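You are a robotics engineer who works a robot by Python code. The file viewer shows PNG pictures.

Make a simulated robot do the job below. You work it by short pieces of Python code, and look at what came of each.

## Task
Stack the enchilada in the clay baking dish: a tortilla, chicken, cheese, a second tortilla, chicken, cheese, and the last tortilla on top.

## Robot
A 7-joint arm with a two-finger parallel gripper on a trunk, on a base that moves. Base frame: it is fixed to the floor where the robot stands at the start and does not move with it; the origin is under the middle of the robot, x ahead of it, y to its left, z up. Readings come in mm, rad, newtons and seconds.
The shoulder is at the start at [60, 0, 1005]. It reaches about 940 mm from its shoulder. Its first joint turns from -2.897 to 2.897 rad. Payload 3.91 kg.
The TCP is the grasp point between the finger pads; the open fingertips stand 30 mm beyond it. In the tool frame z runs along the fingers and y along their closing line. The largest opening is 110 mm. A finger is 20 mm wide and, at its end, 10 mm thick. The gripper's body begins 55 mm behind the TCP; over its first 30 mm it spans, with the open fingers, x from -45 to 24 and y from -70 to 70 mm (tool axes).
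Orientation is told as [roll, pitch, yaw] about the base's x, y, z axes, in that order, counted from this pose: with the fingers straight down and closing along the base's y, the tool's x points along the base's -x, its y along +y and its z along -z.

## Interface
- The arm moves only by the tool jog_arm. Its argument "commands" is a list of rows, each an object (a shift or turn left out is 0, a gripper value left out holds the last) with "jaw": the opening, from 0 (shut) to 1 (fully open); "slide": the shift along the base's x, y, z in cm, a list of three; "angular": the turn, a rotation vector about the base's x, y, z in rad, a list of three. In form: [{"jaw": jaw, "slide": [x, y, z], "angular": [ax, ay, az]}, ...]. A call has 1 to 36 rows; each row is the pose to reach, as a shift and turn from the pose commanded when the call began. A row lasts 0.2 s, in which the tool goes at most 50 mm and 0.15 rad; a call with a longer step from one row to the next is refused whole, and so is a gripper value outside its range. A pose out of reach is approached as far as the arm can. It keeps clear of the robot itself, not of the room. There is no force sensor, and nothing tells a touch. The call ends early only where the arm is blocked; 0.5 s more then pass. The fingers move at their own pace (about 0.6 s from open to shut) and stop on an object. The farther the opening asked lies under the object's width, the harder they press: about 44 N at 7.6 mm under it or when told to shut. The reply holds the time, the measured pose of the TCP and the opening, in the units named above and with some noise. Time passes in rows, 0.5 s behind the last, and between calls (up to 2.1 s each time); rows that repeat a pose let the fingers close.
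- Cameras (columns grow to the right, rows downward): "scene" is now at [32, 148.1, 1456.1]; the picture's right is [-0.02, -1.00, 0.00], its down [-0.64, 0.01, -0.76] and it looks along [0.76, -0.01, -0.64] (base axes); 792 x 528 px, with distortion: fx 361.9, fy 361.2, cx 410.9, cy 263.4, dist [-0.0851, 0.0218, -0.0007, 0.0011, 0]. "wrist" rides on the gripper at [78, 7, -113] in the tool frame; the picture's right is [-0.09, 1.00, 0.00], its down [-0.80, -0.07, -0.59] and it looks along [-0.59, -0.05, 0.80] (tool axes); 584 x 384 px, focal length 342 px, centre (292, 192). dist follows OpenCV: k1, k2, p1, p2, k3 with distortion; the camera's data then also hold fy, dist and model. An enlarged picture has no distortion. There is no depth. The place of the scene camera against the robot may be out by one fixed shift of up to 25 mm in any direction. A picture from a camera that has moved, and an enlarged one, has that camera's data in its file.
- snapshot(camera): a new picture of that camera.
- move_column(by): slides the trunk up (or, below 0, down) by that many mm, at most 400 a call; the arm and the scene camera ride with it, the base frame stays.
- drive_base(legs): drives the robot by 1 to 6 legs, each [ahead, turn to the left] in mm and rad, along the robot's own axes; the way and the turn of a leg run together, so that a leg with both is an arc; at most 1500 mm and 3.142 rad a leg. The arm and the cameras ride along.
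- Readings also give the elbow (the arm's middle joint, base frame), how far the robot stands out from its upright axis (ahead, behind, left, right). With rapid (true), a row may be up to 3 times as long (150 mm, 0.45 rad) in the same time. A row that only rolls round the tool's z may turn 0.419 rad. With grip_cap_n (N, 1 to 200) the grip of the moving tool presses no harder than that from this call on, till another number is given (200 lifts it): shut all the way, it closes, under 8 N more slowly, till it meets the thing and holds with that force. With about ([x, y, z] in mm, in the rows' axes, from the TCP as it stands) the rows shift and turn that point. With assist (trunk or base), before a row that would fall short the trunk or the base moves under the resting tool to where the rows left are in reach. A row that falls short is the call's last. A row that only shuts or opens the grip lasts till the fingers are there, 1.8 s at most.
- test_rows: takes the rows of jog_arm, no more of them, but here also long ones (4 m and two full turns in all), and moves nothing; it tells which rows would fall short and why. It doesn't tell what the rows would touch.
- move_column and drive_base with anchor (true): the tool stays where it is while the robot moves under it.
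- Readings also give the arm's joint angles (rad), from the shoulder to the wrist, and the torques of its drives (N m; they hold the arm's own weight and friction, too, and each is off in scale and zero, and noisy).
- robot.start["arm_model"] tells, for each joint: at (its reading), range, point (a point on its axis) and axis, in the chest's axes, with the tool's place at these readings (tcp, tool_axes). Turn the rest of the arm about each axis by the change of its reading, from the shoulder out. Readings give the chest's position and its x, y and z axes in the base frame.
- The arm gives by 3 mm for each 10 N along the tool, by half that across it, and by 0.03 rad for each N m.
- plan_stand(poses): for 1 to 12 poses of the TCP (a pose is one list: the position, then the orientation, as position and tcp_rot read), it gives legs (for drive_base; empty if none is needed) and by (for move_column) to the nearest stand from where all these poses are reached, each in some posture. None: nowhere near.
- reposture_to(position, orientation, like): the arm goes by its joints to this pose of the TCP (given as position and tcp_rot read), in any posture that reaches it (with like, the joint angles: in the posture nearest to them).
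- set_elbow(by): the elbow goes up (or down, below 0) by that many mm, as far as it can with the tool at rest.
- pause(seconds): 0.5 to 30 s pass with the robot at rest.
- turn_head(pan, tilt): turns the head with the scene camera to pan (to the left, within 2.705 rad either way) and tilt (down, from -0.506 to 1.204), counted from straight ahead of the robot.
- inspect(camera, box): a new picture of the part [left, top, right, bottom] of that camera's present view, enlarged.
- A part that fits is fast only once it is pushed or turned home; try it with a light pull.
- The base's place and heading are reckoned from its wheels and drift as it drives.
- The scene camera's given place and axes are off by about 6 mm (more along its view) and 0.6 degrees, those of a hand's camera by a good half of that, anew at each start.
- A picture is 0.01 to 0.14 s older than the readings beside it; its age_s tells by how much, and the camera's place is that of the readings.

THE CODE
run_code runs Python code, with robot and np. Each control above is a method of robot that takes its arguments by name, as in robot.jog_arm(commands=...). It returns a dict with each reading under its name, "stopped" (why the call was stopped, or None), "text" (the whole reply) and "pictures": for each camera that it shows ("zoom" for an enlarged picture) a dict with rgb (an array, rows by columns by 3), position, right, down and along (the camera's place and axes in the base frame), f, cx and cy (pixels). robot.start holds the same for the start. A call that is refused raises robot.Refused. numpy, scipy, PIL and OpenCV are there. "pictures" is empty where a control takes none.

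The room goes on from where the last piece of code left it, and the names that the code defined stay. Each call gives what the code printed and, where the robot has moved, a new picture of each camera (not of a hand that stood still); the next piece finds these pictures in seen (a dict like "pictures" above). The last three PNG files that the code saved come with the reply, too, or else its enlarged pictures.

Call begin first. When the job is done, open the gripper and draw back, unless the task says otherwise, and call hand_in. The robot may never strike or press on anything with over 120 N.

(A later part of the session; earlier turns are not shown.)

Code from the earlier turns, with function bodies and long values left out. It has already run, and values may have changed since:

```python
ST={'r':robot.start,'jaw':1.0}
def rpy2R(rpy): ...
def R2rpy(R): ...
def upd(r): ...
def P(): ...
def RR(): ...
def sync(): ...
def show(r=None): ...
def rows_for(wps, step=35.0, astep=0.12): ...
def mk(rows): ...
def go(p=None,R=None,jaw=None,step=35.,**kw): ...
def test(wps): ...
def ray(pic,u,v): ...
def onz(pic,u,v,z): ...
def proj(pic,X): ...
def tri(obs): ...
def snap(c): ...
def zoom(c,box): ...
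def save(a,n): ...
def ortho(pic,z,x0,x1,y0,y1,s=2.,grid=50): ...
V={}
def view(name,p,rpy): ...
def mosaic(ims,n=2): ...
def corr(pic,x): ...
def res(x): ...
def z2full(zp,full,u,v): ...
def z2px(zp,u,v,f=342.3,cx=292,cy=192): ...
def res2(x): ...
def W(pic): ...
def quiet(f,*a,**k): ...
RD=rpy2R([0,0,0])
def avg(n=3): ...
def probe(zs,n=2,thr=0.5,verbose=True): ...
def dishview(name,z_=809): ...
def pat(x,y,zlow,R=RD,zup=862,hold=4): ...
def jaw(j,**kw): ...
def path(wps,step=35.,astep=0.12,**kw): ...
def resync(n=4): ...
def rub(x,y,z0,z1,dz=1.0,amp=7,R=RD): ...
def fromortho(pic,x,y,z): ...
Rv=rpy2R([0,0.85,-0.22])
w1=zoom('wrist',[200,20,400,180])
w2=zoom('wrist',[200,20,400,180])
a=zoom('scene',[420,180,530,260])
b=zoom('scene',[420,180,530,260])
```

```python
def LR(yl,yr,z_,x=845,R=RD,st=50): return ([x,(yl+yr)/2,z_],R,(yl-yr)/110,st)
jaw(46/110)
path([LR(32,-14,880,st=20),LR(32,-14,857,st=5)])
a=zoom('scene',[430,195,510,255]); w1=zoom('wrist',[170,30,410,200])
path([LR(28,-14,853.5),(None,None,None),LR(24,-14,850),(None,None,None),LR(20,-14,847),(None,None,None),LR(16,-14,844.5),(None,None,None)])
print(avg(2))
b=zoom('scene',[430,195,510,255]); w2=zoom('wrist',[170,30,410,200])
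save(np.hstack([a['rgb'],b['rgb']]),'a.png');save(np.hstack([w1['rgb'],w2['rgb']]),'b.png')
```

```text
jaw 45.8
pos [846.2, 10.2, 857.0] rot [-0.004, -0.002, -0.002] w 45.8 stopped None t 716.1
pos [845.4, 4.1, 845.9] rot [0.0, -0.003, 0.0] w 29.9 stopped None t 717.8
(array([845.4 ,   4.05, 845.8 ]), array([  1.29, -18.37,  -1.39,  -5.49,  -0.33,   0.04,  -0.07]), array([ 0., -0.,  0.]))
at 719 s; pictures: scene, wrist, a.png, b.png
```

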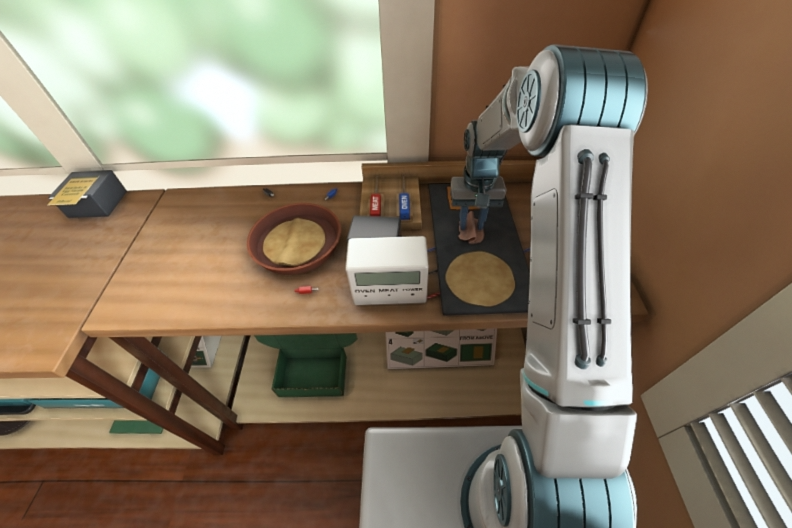

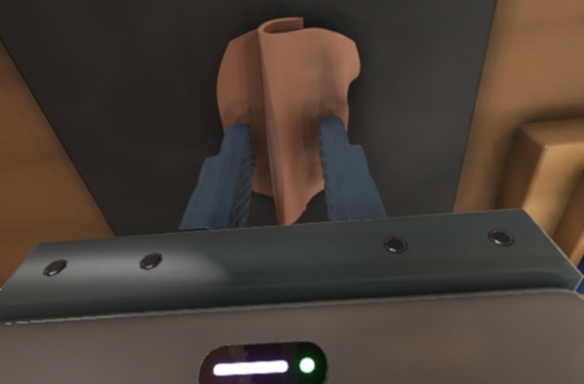

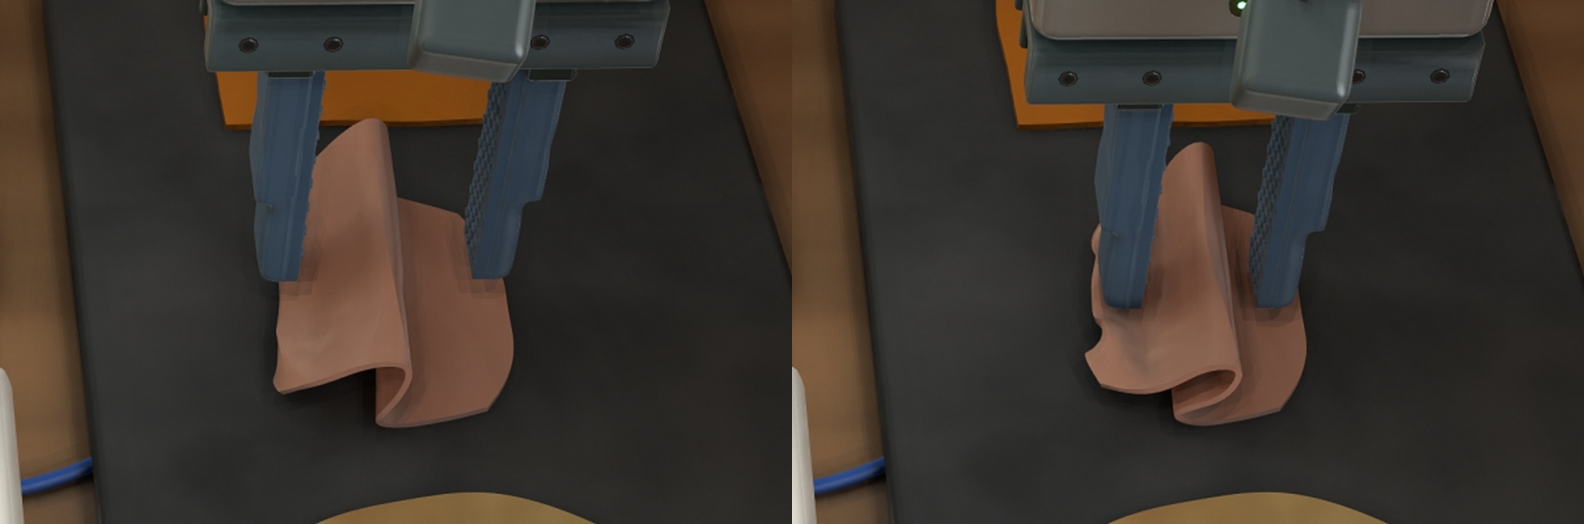

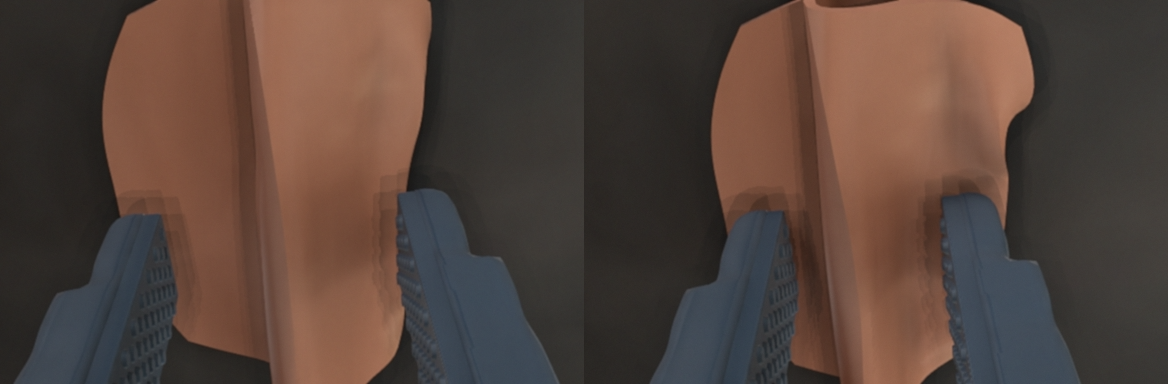

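```python
def LRr(yl,yr,zl,zr,x=845,st=50):
    # inner faces at yl, yr; TCP-equivalent heights of the left and right fingertips
    w=yl-yr; r=(zl-zr)/(w+10)
    return ([x,(yl+yr)/2-30*r,(zl+zr)/2],rpy2R([r,0,0]),w/110,st)
path([LRr(16,-14,844.3,842.0),(None,None,None)])
print(avg(1))
wps=[]
for yr in np.arange(-18,-43,-4.): wps+=[LRr(16,yr,844.3,842.0),(None,None,None)]
path(wps)
print(avg(1))
b=zoom('scene',[430,195,510,255])
```

```text
pos [845.8, 0.6, 845.2] rot [0.058, -0.005, -0.001] w 29.9 stopped None t 719.3
(array([845.8,   0.7, 845.2]), array([  0.69, -18.41,  -0.77,  -5.58,  -0.16,  -0.04,  -0.07]), array([ 0.06, -0.01, -0.  ]))
pos [845.4, -12.2, 845.6] rot [0.036, -0.001, 0.004] w 58.2 stopped None t 722.7
(array([845.4, -12.3, 845.6]), array([  1.41, -18.12,  -1.44,  -5.51,  -0.4 ,  -0.01,  -0.07]), array([ 0.04, -0.  ,  0.  ]))
at 723 s; pictures: scene, wrist, 848_zoom.png
```

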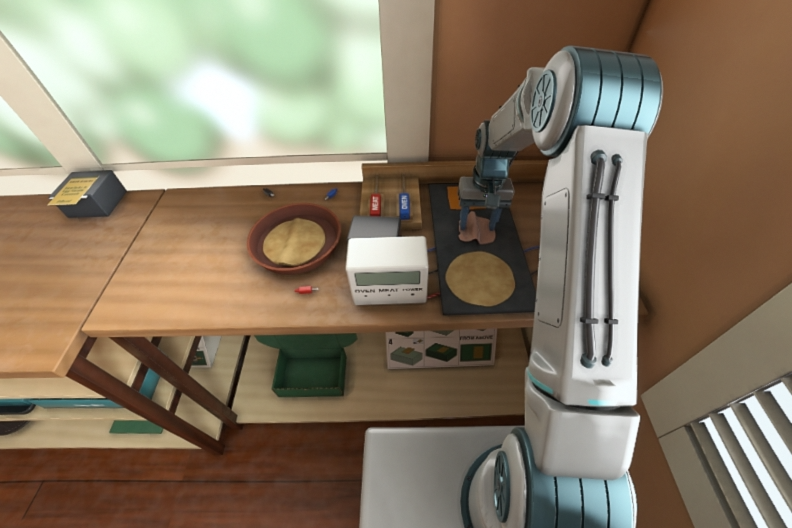

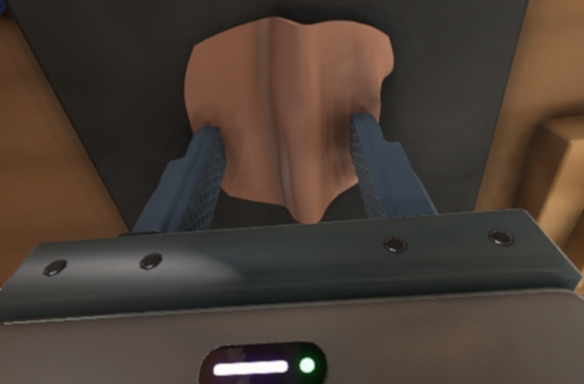

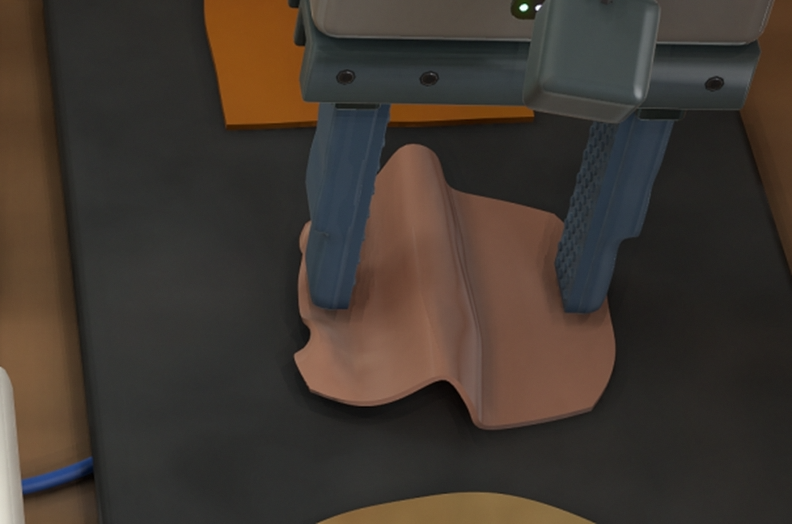

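```python
wps=[]
for yr in np.arange(-46,-59,-4.): wps+=[LRr(16,yr,844.3,842.0),(None,None,None)]
path(wps)
print(avg(1))
a=zoom('scene',[430,195,520,260]); w1=snap('wrist')
path([LRr(6,-68,844.0,842.0,st=1.5)])
print(avg(1))
b=zoom('scene',[430,195,520,260]); w2=snap('wrist')
save(np.hstack([a['rgb'],b['rgb']]),'a.png');save(np.hstack([w1['rgb'],w2['rgb']]),'b.png')
```

```text
pos [845.9, -20.5, 845.2] rot [0.032, 0.0, 0.001] w 73.7 stopped None t 724.9
(array([845.9, -20.4, 845.2]), array([  1.39, -18.09,  -1.37,  -5.54,  -0.3 ,  -0.06,  -0.09]), array([0.03, 0.  , 0.  ]))
pos [845.1, -30.9, 845.6] rot [0.029, 0.0, 0.0] w 73.9 stopped None t 727.1
(array([845.1, -30.9, 845.6]), array([  1.58, -17.99,  -1.71,  -5.56,  -0.5 ,  -0.02,  -0.06]), array([0.03, 0.  , 0.  ]))
at 728 s; pictures: scene, wrist, a.png, b.png
```

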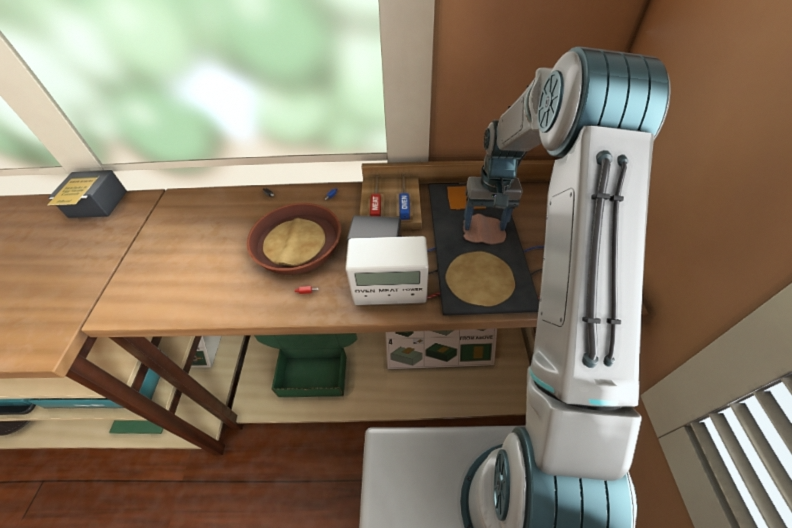

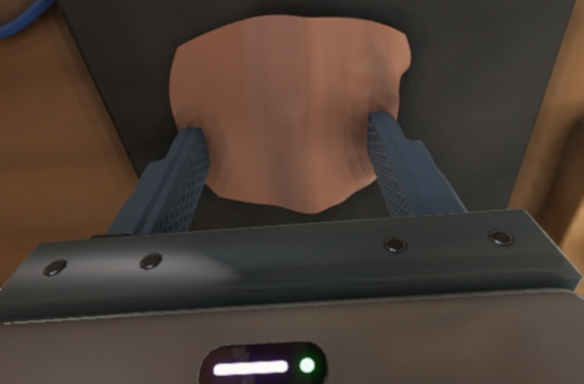

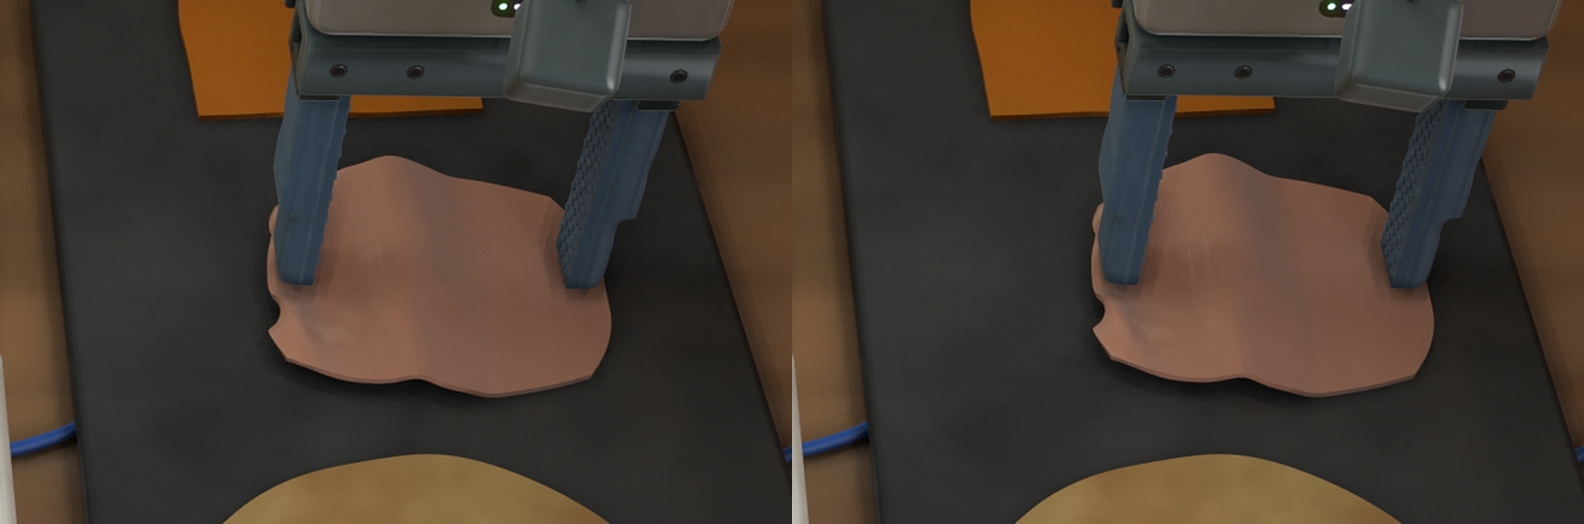

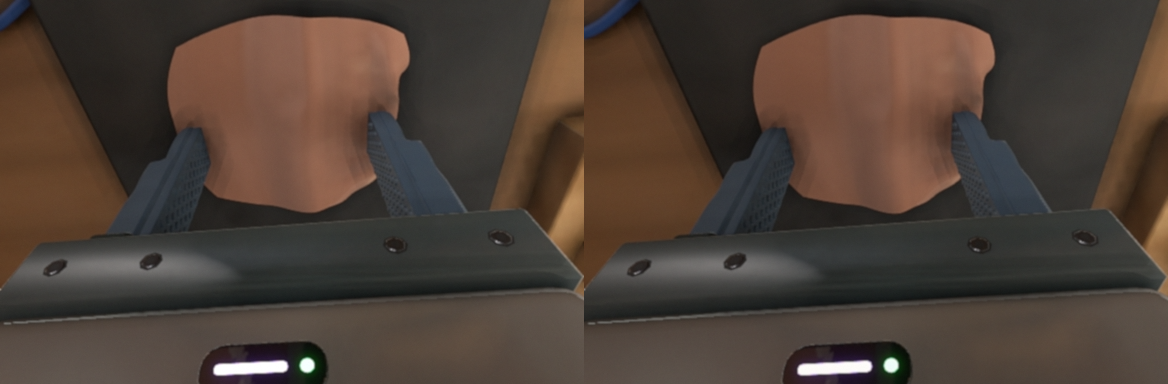

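```python
path([([845,-31,858],RD,None,3),([845,-31,880],RD,None,10),([790,20,975],RD,1.0)])
robot.pause(seconds=0.5)
V['c4']=snap('wrist')
save(ortho(W(V['c4']),812,740,960,-120,170,3,grid=20),'o.png')
save(zoom('scene',[410,185,520,265])['rgb'],'b.png')
```

```text
pos [788.8, 19.8, 976.0] rot [-0.002, 0.0, 0.0] w 110.1 stopped None t 730.6
at 731 s; pictures: scene, wrist, o.png, b.png
```

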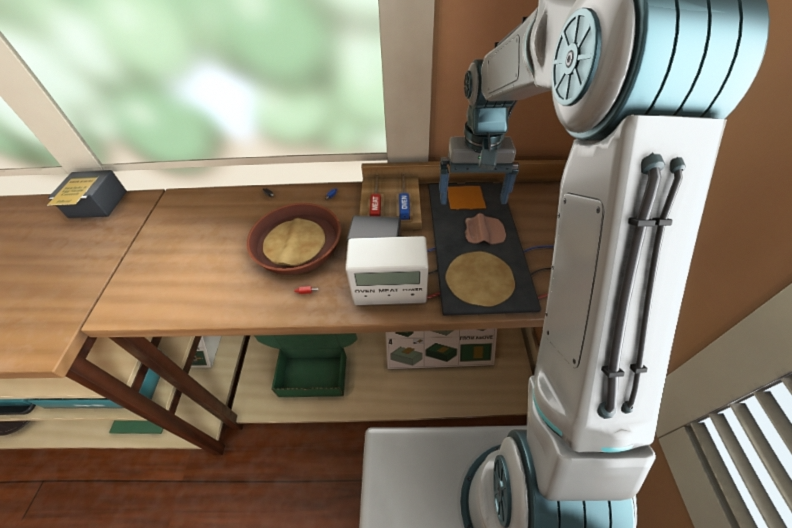

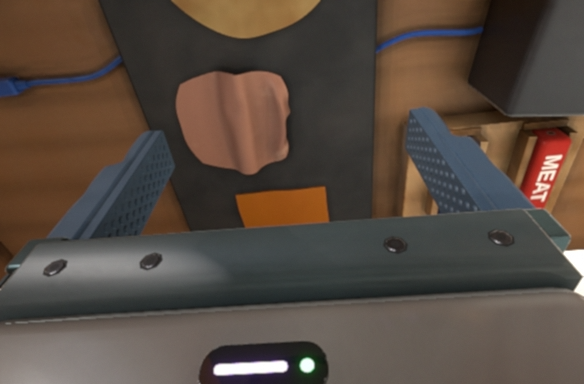

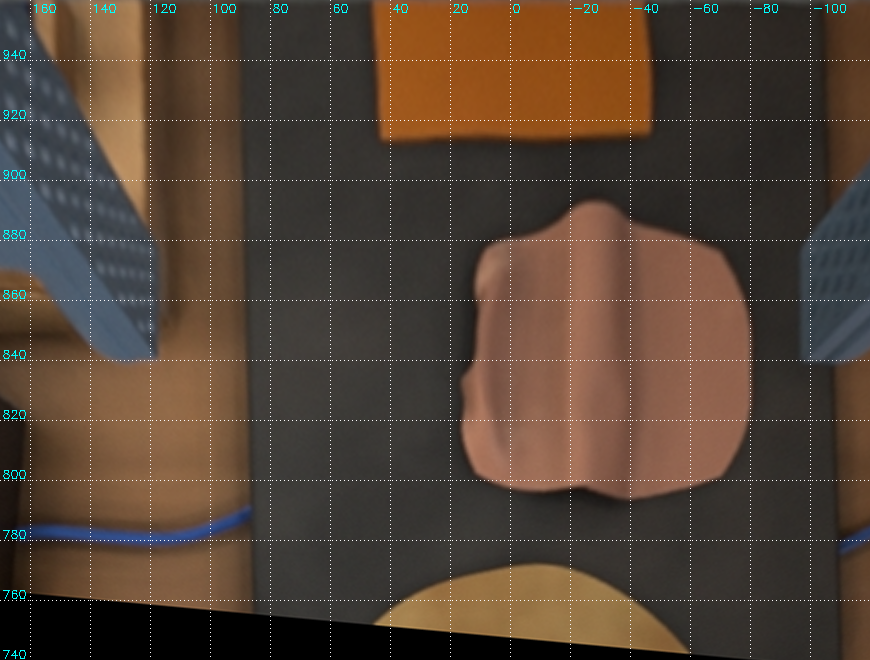

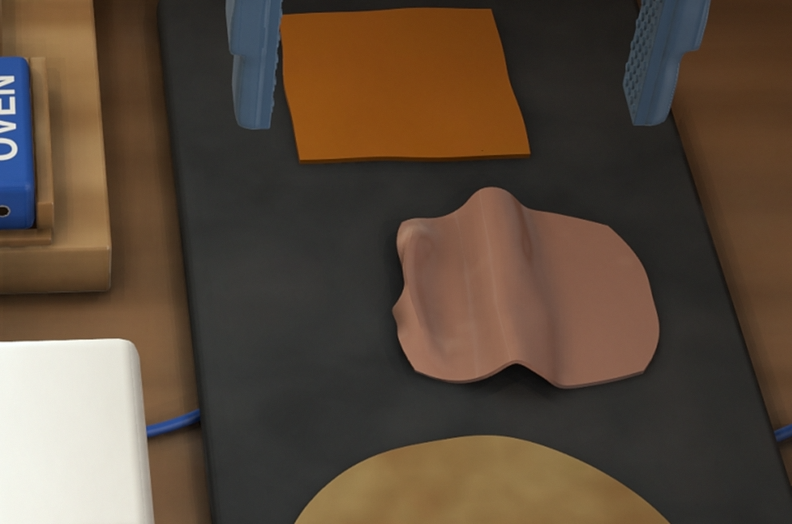

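```python
jaw(38/110)
path([LR(-12,-50,880,x=842,st=25),LR(-12,-50,850,x=842,st=6),LR(-12,-50,842.3,x=842,st=2)])
print(avg(1))
path([LR(-8,-54,842.3,x=842),(None,None,None)])
path([LR(76,30,842.3,x=842,st=4)])
print(avg(1))
path([LR(76,30,858,x=842,st=3),LR(76,30,885,x=842,st=10),([800,45,960],RD,1.0)])
robot.pause(seconds=0.5)
V['c5']=snap('wrist')
save(ortho(W(V['c5']),814,760,920,-30,150,4,grid=20),'o.png')
save(zoom('scene',[405,195,485,255])['rgb'],'b.png')
```

```text
jaw 37.5
pos [842.9, -30.6, 843.0] rot [-0.002, 0.0, 0.002] w 37.5 stopped None t 734.9
(array([842.9, -30.6, 843. ]), array([  0.32, -19.21,  -0.36,  -6.2 ,   0.04,  -0.07,  -0.06]), array([-0.,  0.,  0.]))
pos [843.0, -30.6, 843.0] rot [-0.002, 0.0, 0.002] w 45.5 stopped None t 736.2
pos [841.4, 54.6, 844.0] rot [-0.002, -0.002, 0.002] w 45.5 stopped None t 740.8
(array([841.4,  54.6, 844. ]), array([ -0.5 , -19.34,   0.28,  -5.85,   0.21,   0.05,  -0.04]), array([-0., -0.,  0.]))
pos [800.2, 44.9, 960.0] rot [-0.002, -0.002, 0.002] w 109.4 stopped None t 744.2
at 745 s; pictures: scene, wrist, o.png, b.png
```

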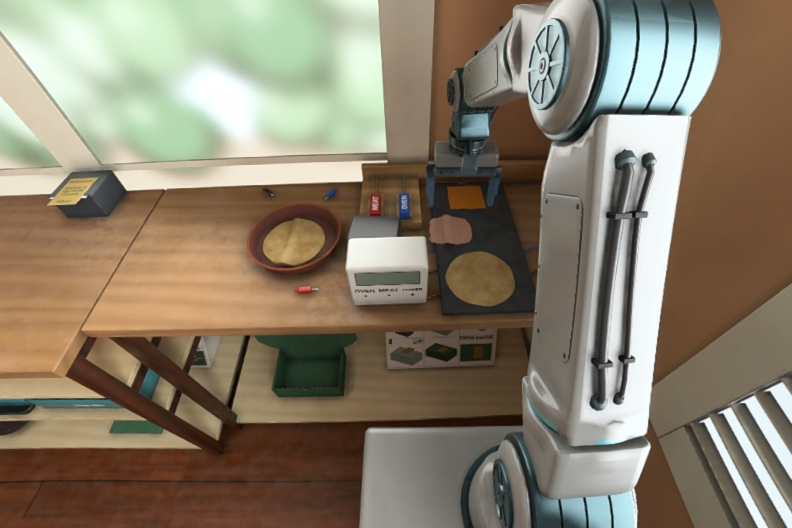

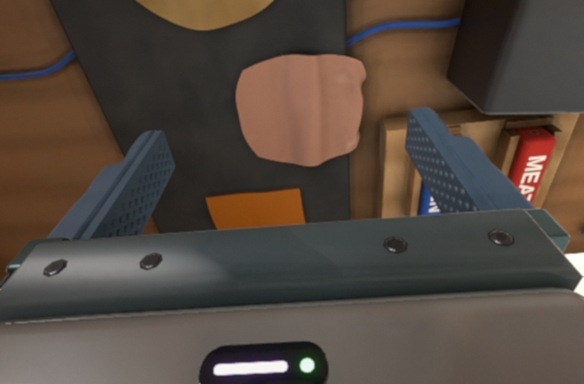

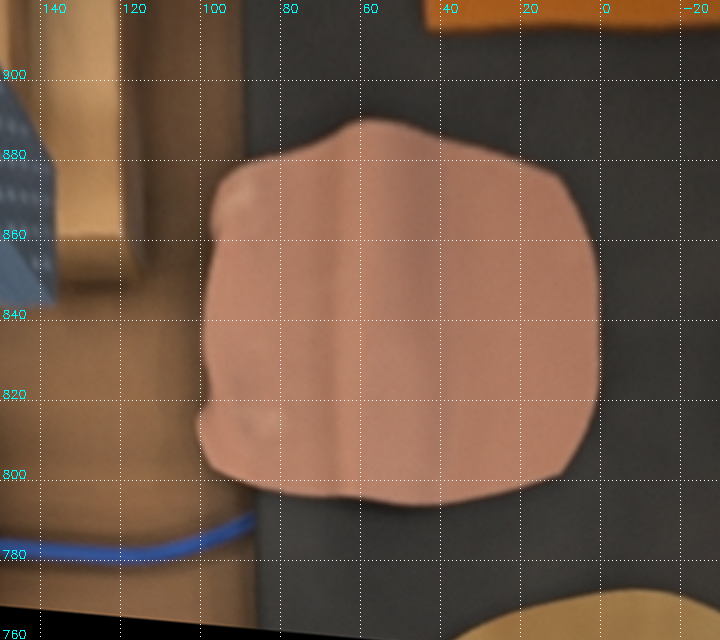

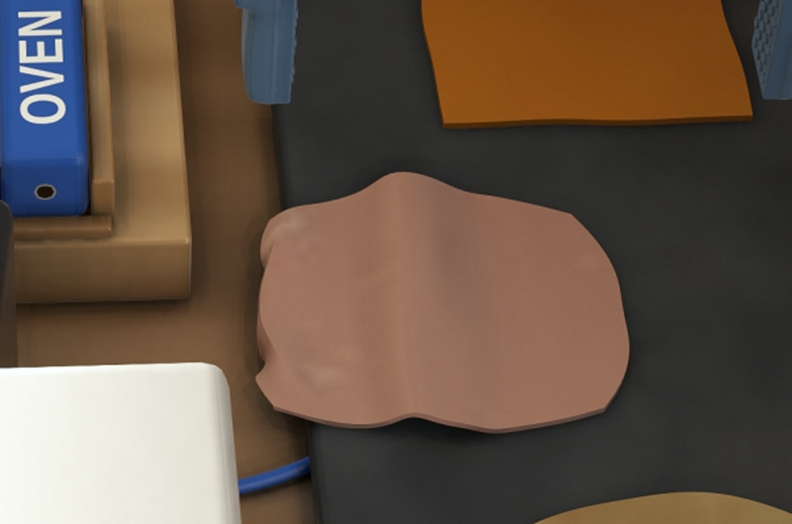

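```python
jaw(62/110)
path([LR(90,28,880,x=841,st=25),LR(90,28,850,x=841,st=6),LRr(90,28,841.5,841.5,x=841,st=2)])
print(avg(1))
a=zoom('scene',[405,195,485,255]); w1=zoom('wrist',[270,10,470,200])
path([LRr(80,18,841.5,841.5,x=841,st=1.5)])
print(avg(1))
b=zoom('scene',[405,195,485,255]); w2=zoom('wrist',[270,10,470,200])
save(np.hstack([a['rgb'],b['rgb']]),'a.png');save(np.hstack([w1['rgb'],w2['rgb']]),'b.png')
```

```text
jaw 62.0
pos [840.3, 58.8, 843.8] rot [-0.002, -0.002, 0.002] w 62.0 stopped None t 748.4
(array([840.3,  58.9, 843.8]), array([  0.11, -18.58,  -0.52,  -6.01,   0.03,  -0.15,  -0.05]), array([-0.,  0.,  0.]))
pos [841.0, 51.2, 844.5] rot [0.0, -0.002, 0.002] w 62.0 stopped None t 750.7
(array([841. ,  51.1, 844.5]), array([  1.24, -18.26,  -1.47,  -5.79,  -0.3 ,  -0.06,  -0.05]), array([ 0., -0.,  0.]))
at 751 s; pictures: scene, wrist, a.png, b.png
```

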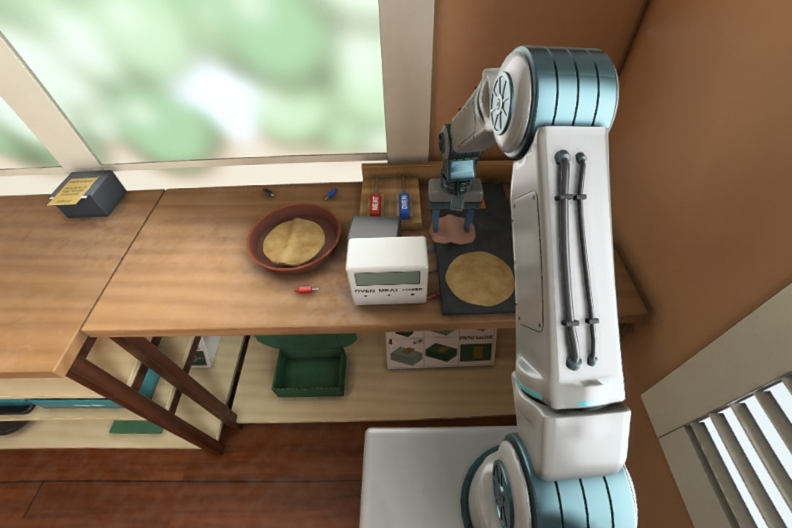

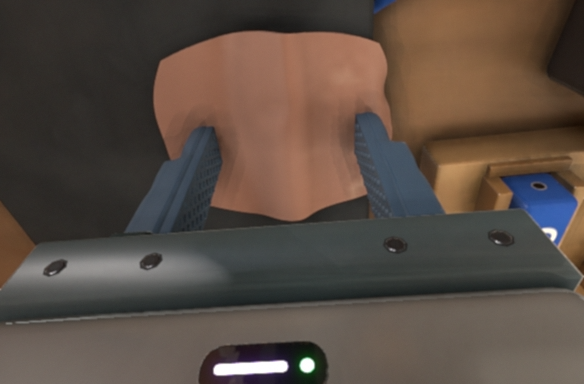

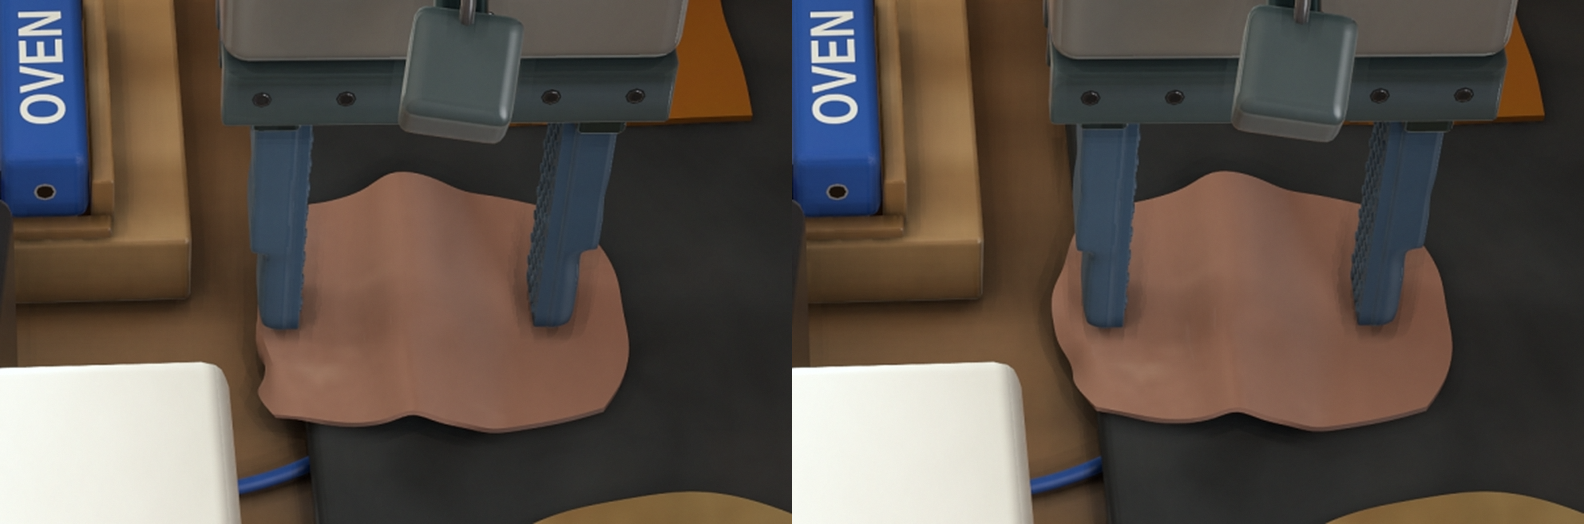

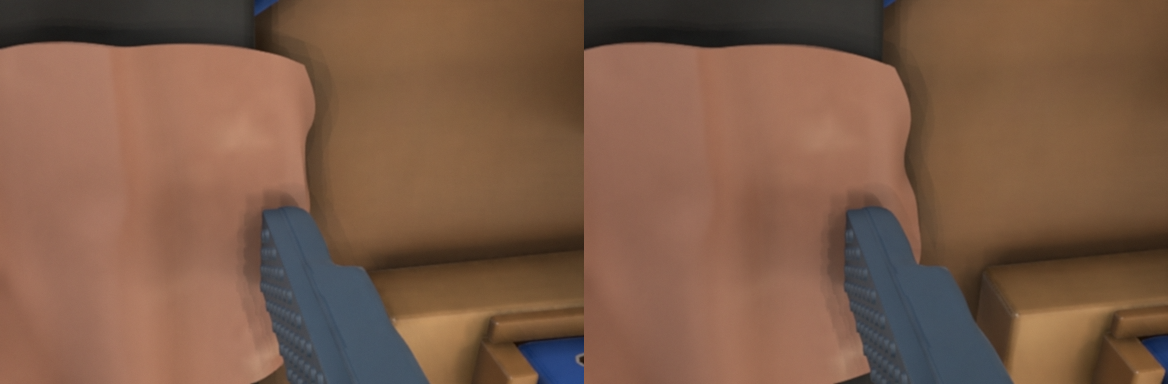

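```python
path([LRr(45,-17,841.5,841.5,x=841,st=2)])
print(avg(1))
path([LRr(45,-17,858,858,x=841,st=3)])
a=zoom('scene',[420,195,500,255])
for x_,yl in((841,50),(822,48),(860,48)):
    path([LR(yl,yl-62,858,x=x_,st=10),LR(yl,yl-62,848,x=x_,st=4),LR(yl,yl-62,841.5,x=x_,st=2)]+[(None,None,None)]*4+[LR(yl,yl-62,858,x=x_,st=4)])
path([([845,15,885],RD,None,10),([800,15,960],RD,1.0)])
robot.pause(seconds=0.5)
V['c6']=snap('wrist')
save(ortho(W(V['c6']),814,760,920,-70,110,4,grid=20),'o.png')
save(np.hstack([a['rgb'],zoom('scene',[420,195,500,255])['rgb']]),'b.png')
```

```text
pos [841.0, 15.6, 842.9] rot [0.0, -0.002, 0.002] w 62.0 stopped None t 755.1
(array([841. ,  15.5, 842.9]), array([  1.33, -18.26,  -1.55,  -5.34,  -0.31,   0.01,  -0.1 ]), array([ 0., -0.,  0.]))
pos [840.7, 13.9, 859.1] rot [-0.002, -0.002, 0.0] w 62.0 stopped None t 757.1
pos [841.4, 19.3, 858.2] rot [-0.002, 0.0, 0.0] w 62.0 stopped None t 761.0
pos [822.2, 17.7, 859.3] rot [-0.002, 0.0, 0.0] w 62.0 stopped None t 764.8
pos [859.5, 18.0, 858.6] rot [-0.002, 0.0, 0.0] w 62.0 stopped None t 769.1
pos [800.4, 14.4, 960.6] rot [-0.003, 0.002, 0.003] w 110.0 stopped None t 771.0
at 771 s; pictures: scene, wrist, o.png, b.png
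```

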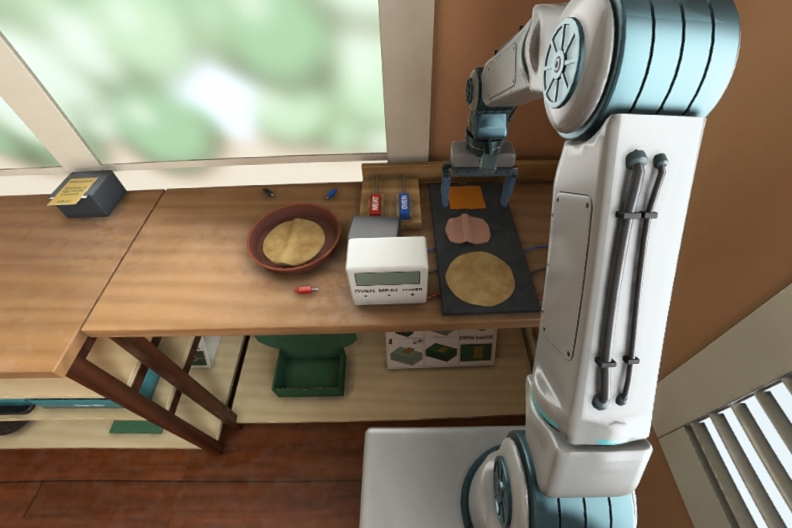

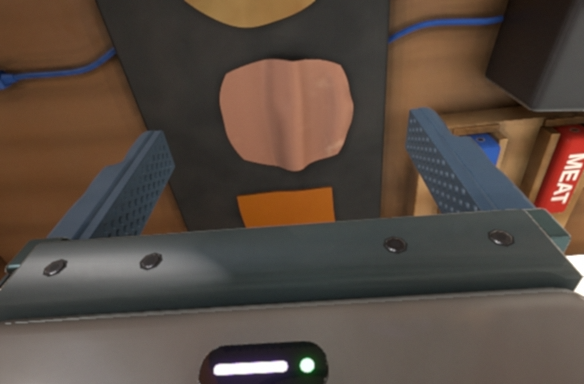

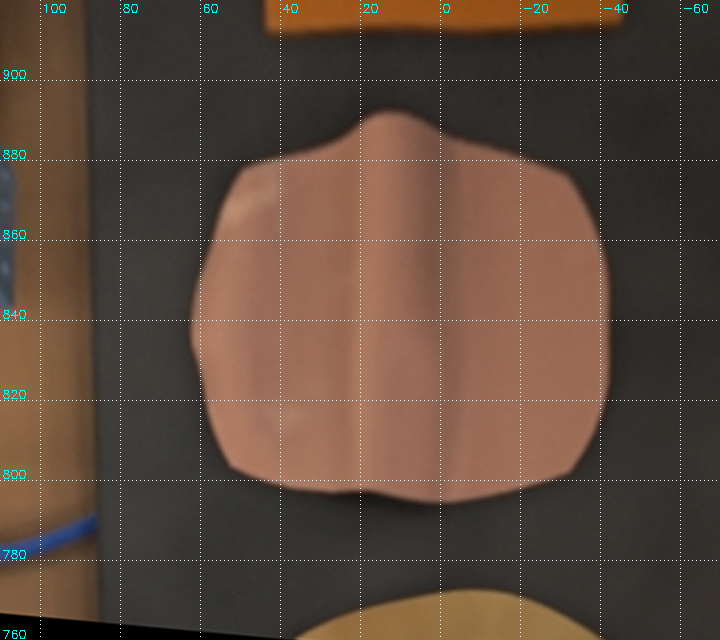

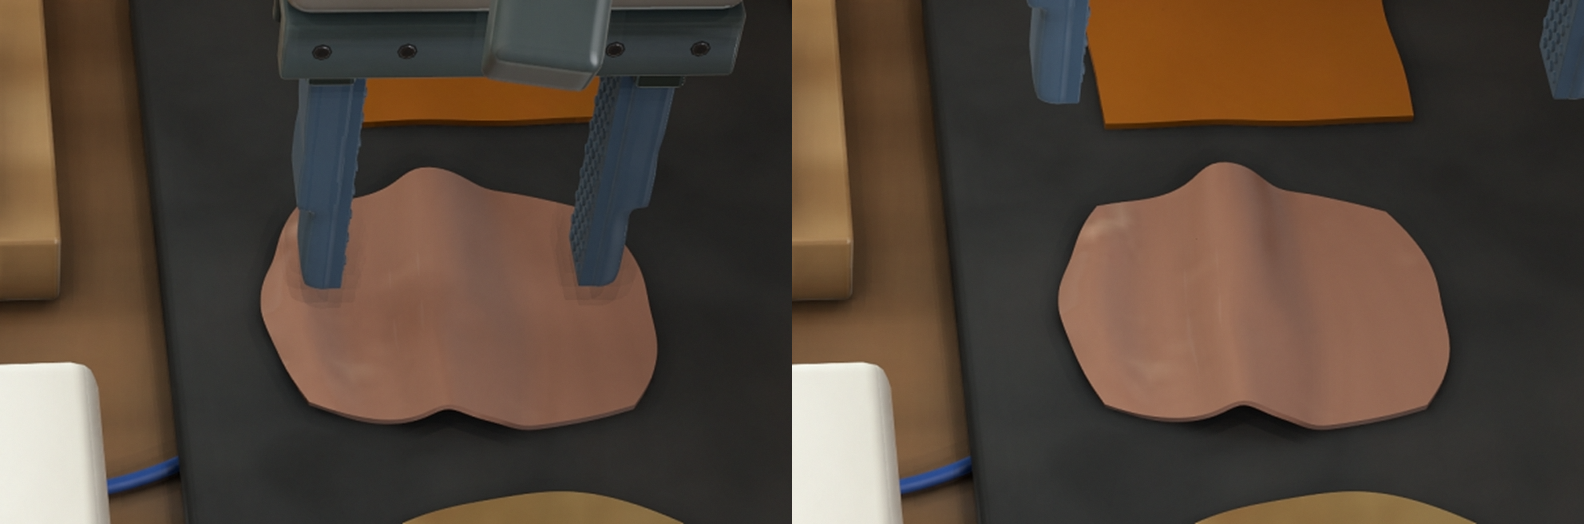

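```python
jaw(30/110)
path([LR(28,-2,880,x=841,st=25),LR(28,-2,852,x=841,st=6),LR(28,-2,843,x=841,st=2)])
print(avg(1))
path([(None,None,j) for j in (0.23,0.19,0.15,0.11)])
path([(None,None,j) for j in (0.07,0.022,0.022,0.022,0.022,0.022)],grip_cap_n=8)
print(avg(1),ST['r']['gripper_width'])
a=zoom('scene',[420,195,500,255])
path([([841,13,900],RD,None,5),([780,40,1050],RD,None,20),([700,60,1060],RD,None,20),([680,50,1020],Rv,None,15)],astep=0.07)
s=snap('scene'); c=proj(s,P()+RR()@[0,0,45])[0]
b=zoom('scene',[c[0]-50,c[1]-35,c[0]+50,c[1]+35])
path([([700,60,1060],RD,None)],step=15,astep=0.07)
```

```text
jaw 30.2
pos [839.6, 12.8, 844.0] rot [-0.003, 0.004, 0.003] w 30.2 stopped None t 775.4
(array([839.6,  12.8, 844. ]), array([  0.38, -19.53,  -0.42,  -6.24,  -0.02,  -0.08,  -0.08]), array([-0.,  0.,  0.]))
pos [839.8, 12.6, 844.0] rot [-0.002, 0.0, 0.001] w 12.0 stopped None t 777.7
pos [839.9, 12.6, 844.1] rot [-0.001, -0.002, -0.002] w 3.8 stopped None t 779.5
(array([839.9,  12.6, 844.1]), array([  0.44, -19.21,  -0.41,  -6.19,  -0.02,  -0.09,  -0.07]), array([-0., -0., -0.])) 3.8
pos [679.7, 50.2, 1019.9] rot [0.006, 0.85, -0.212] w 3.7 stopped None t 788.7
pos [699.3, 59.3, 1060.8] rot [0.003, -0.002, -0.002] w 3.7 stopped None t 791.8
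at 792 s; pictures: scene, wrist, 903_zoom.png, 907_zoom.png
```

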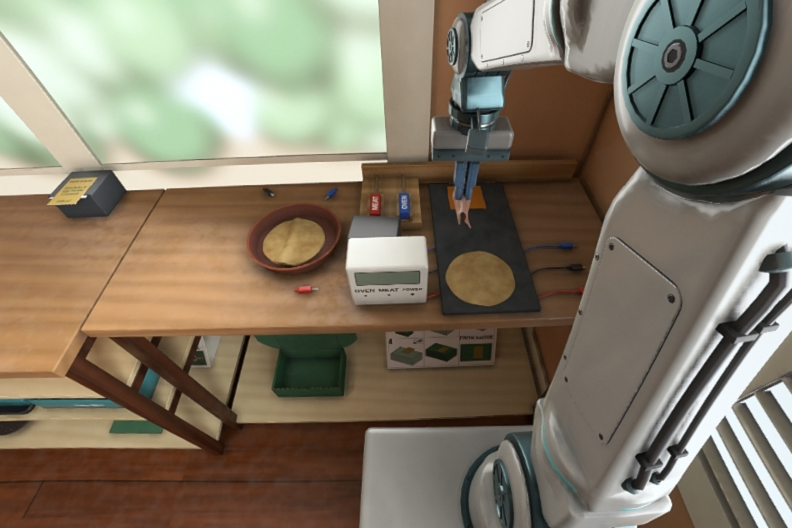

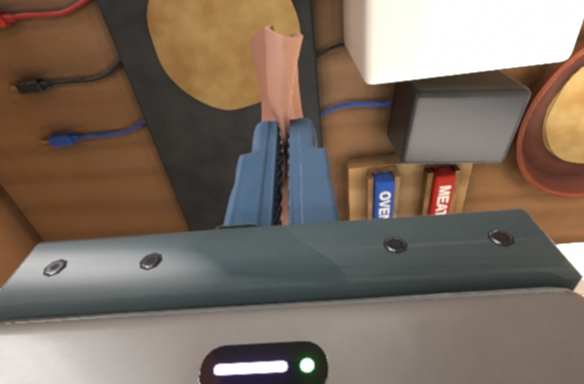

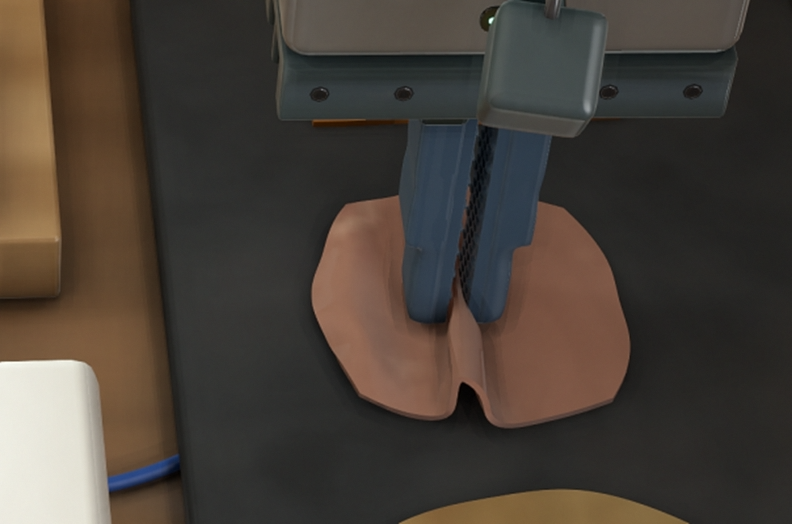

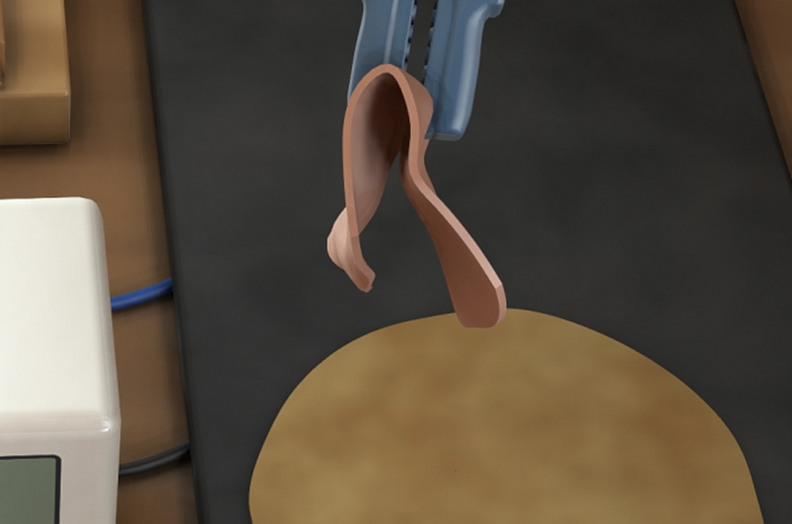

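```python
path([([790,380,1050],RD,None),([812,438,990],RD,None),([812,438,895],RD,None,15),([812,442,887],RD,None,3),([812,470,876],RD,None,3)],step=22)
a=zoom('scene',[240,205,320,265]); w1=snap('wrist')
path([([812,460,870],RD,None,2),([812,446,865],RD,None,2)])
b=zoom('scene',[240,205,320,265]); w2=snap('wrist')
save(np.hstack([a['rgb'],b['rgb']]),'a.png');save(np.hstack([w1['rgb'],w2['rgb']]),'b.png')
```

```text
pos [812.0, 469.4, 876.7] rot [0.001, -0.002, -0.002] w 3.7 stopped None t 801.2
pos [813.0, 446.2, 865.9] rot [0.001, -0.002, -0.002] w 3.7 stopped None t 804.3
at 804 s; pictures: scene, wrist, a.png, b.png
```

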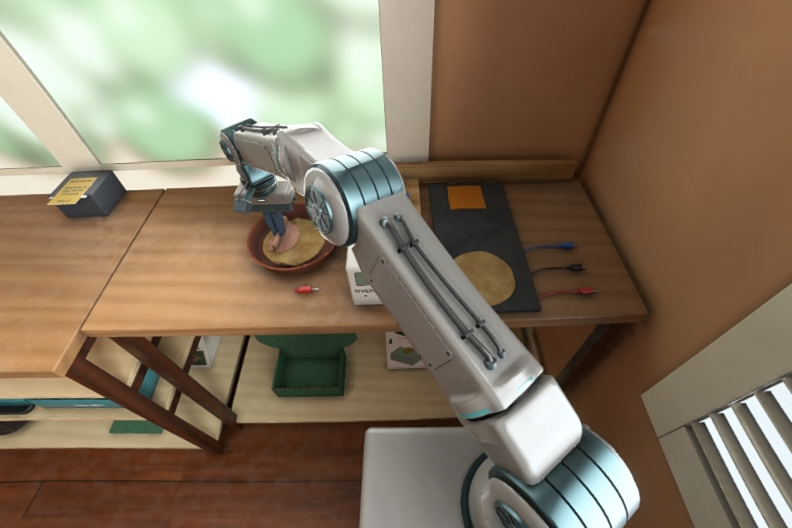

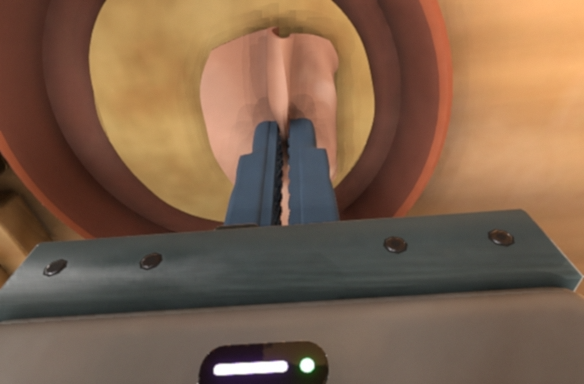

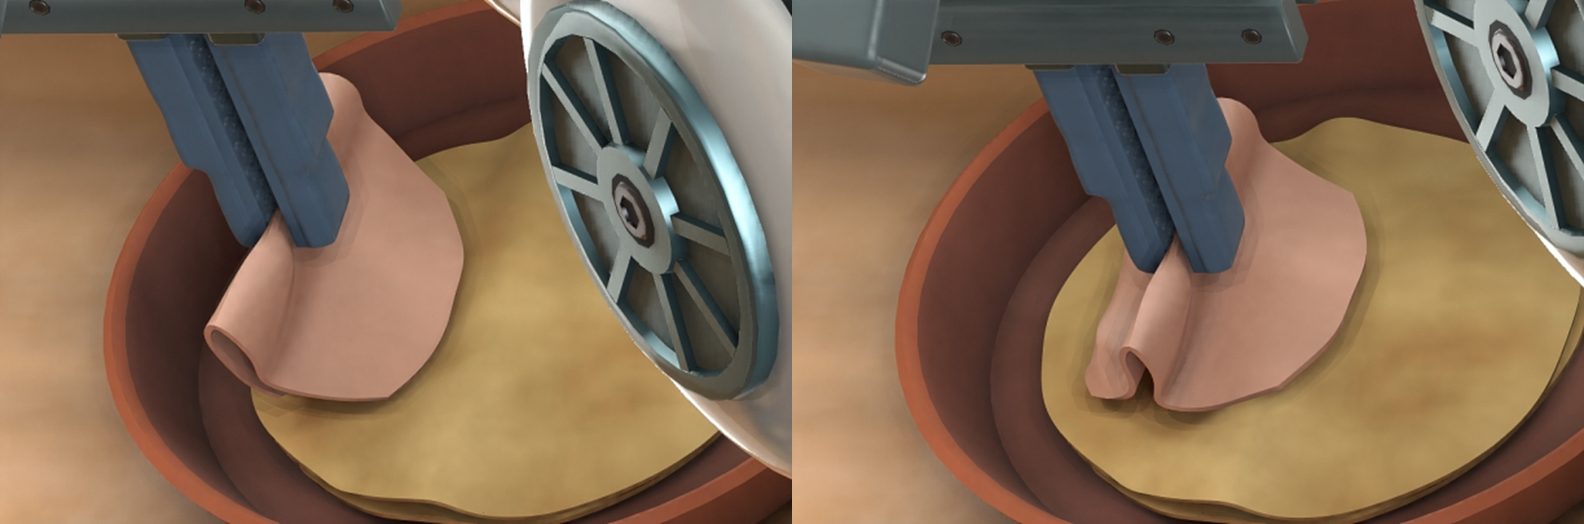

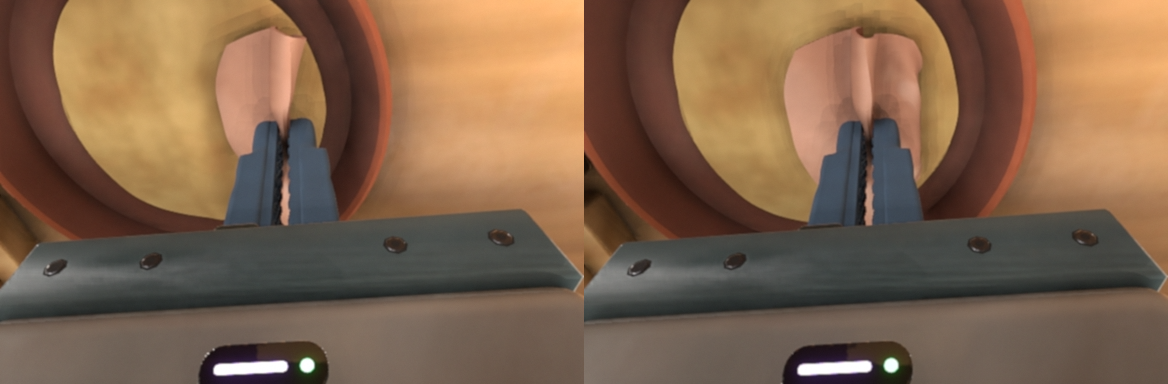

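```python
path([([812,439,860],RD,None,1.5)])
a=zoom('scene',[240,205,320,265]); w1=zoom('wrist',[180,10,400,200])
path([([812,432,856],RD,None,1.5)])
b=zoom('scene',[240,205,320,265]); w2=zoom('wrist',[180,10,400,200]); print(avg(1))
save(np.hstack([a['rgb'],b['rgb']]),'a.png');save(np.hstack([w1['rgb'],w2['rgb']]),'b.png')
```

```text
pos [812.0, 439.4, 860.5] rot [0.001, -0.002, -0.002] w 3.7 stopped None t 805.9
pos [812.0, 432.0, 856.4] rot [0.001, -0.002, -0.002] w 3.7 stopped None t 807.4
(array([811.8, 432.4, 856.6]), array([  0.22, -25.24,   0.32,  -7.9 ,   0.01,   0.01,  -0.06]), array([ 0., -0., -0.]))
at 808 s; pictures: scene, wrist, a.png, b.png
```

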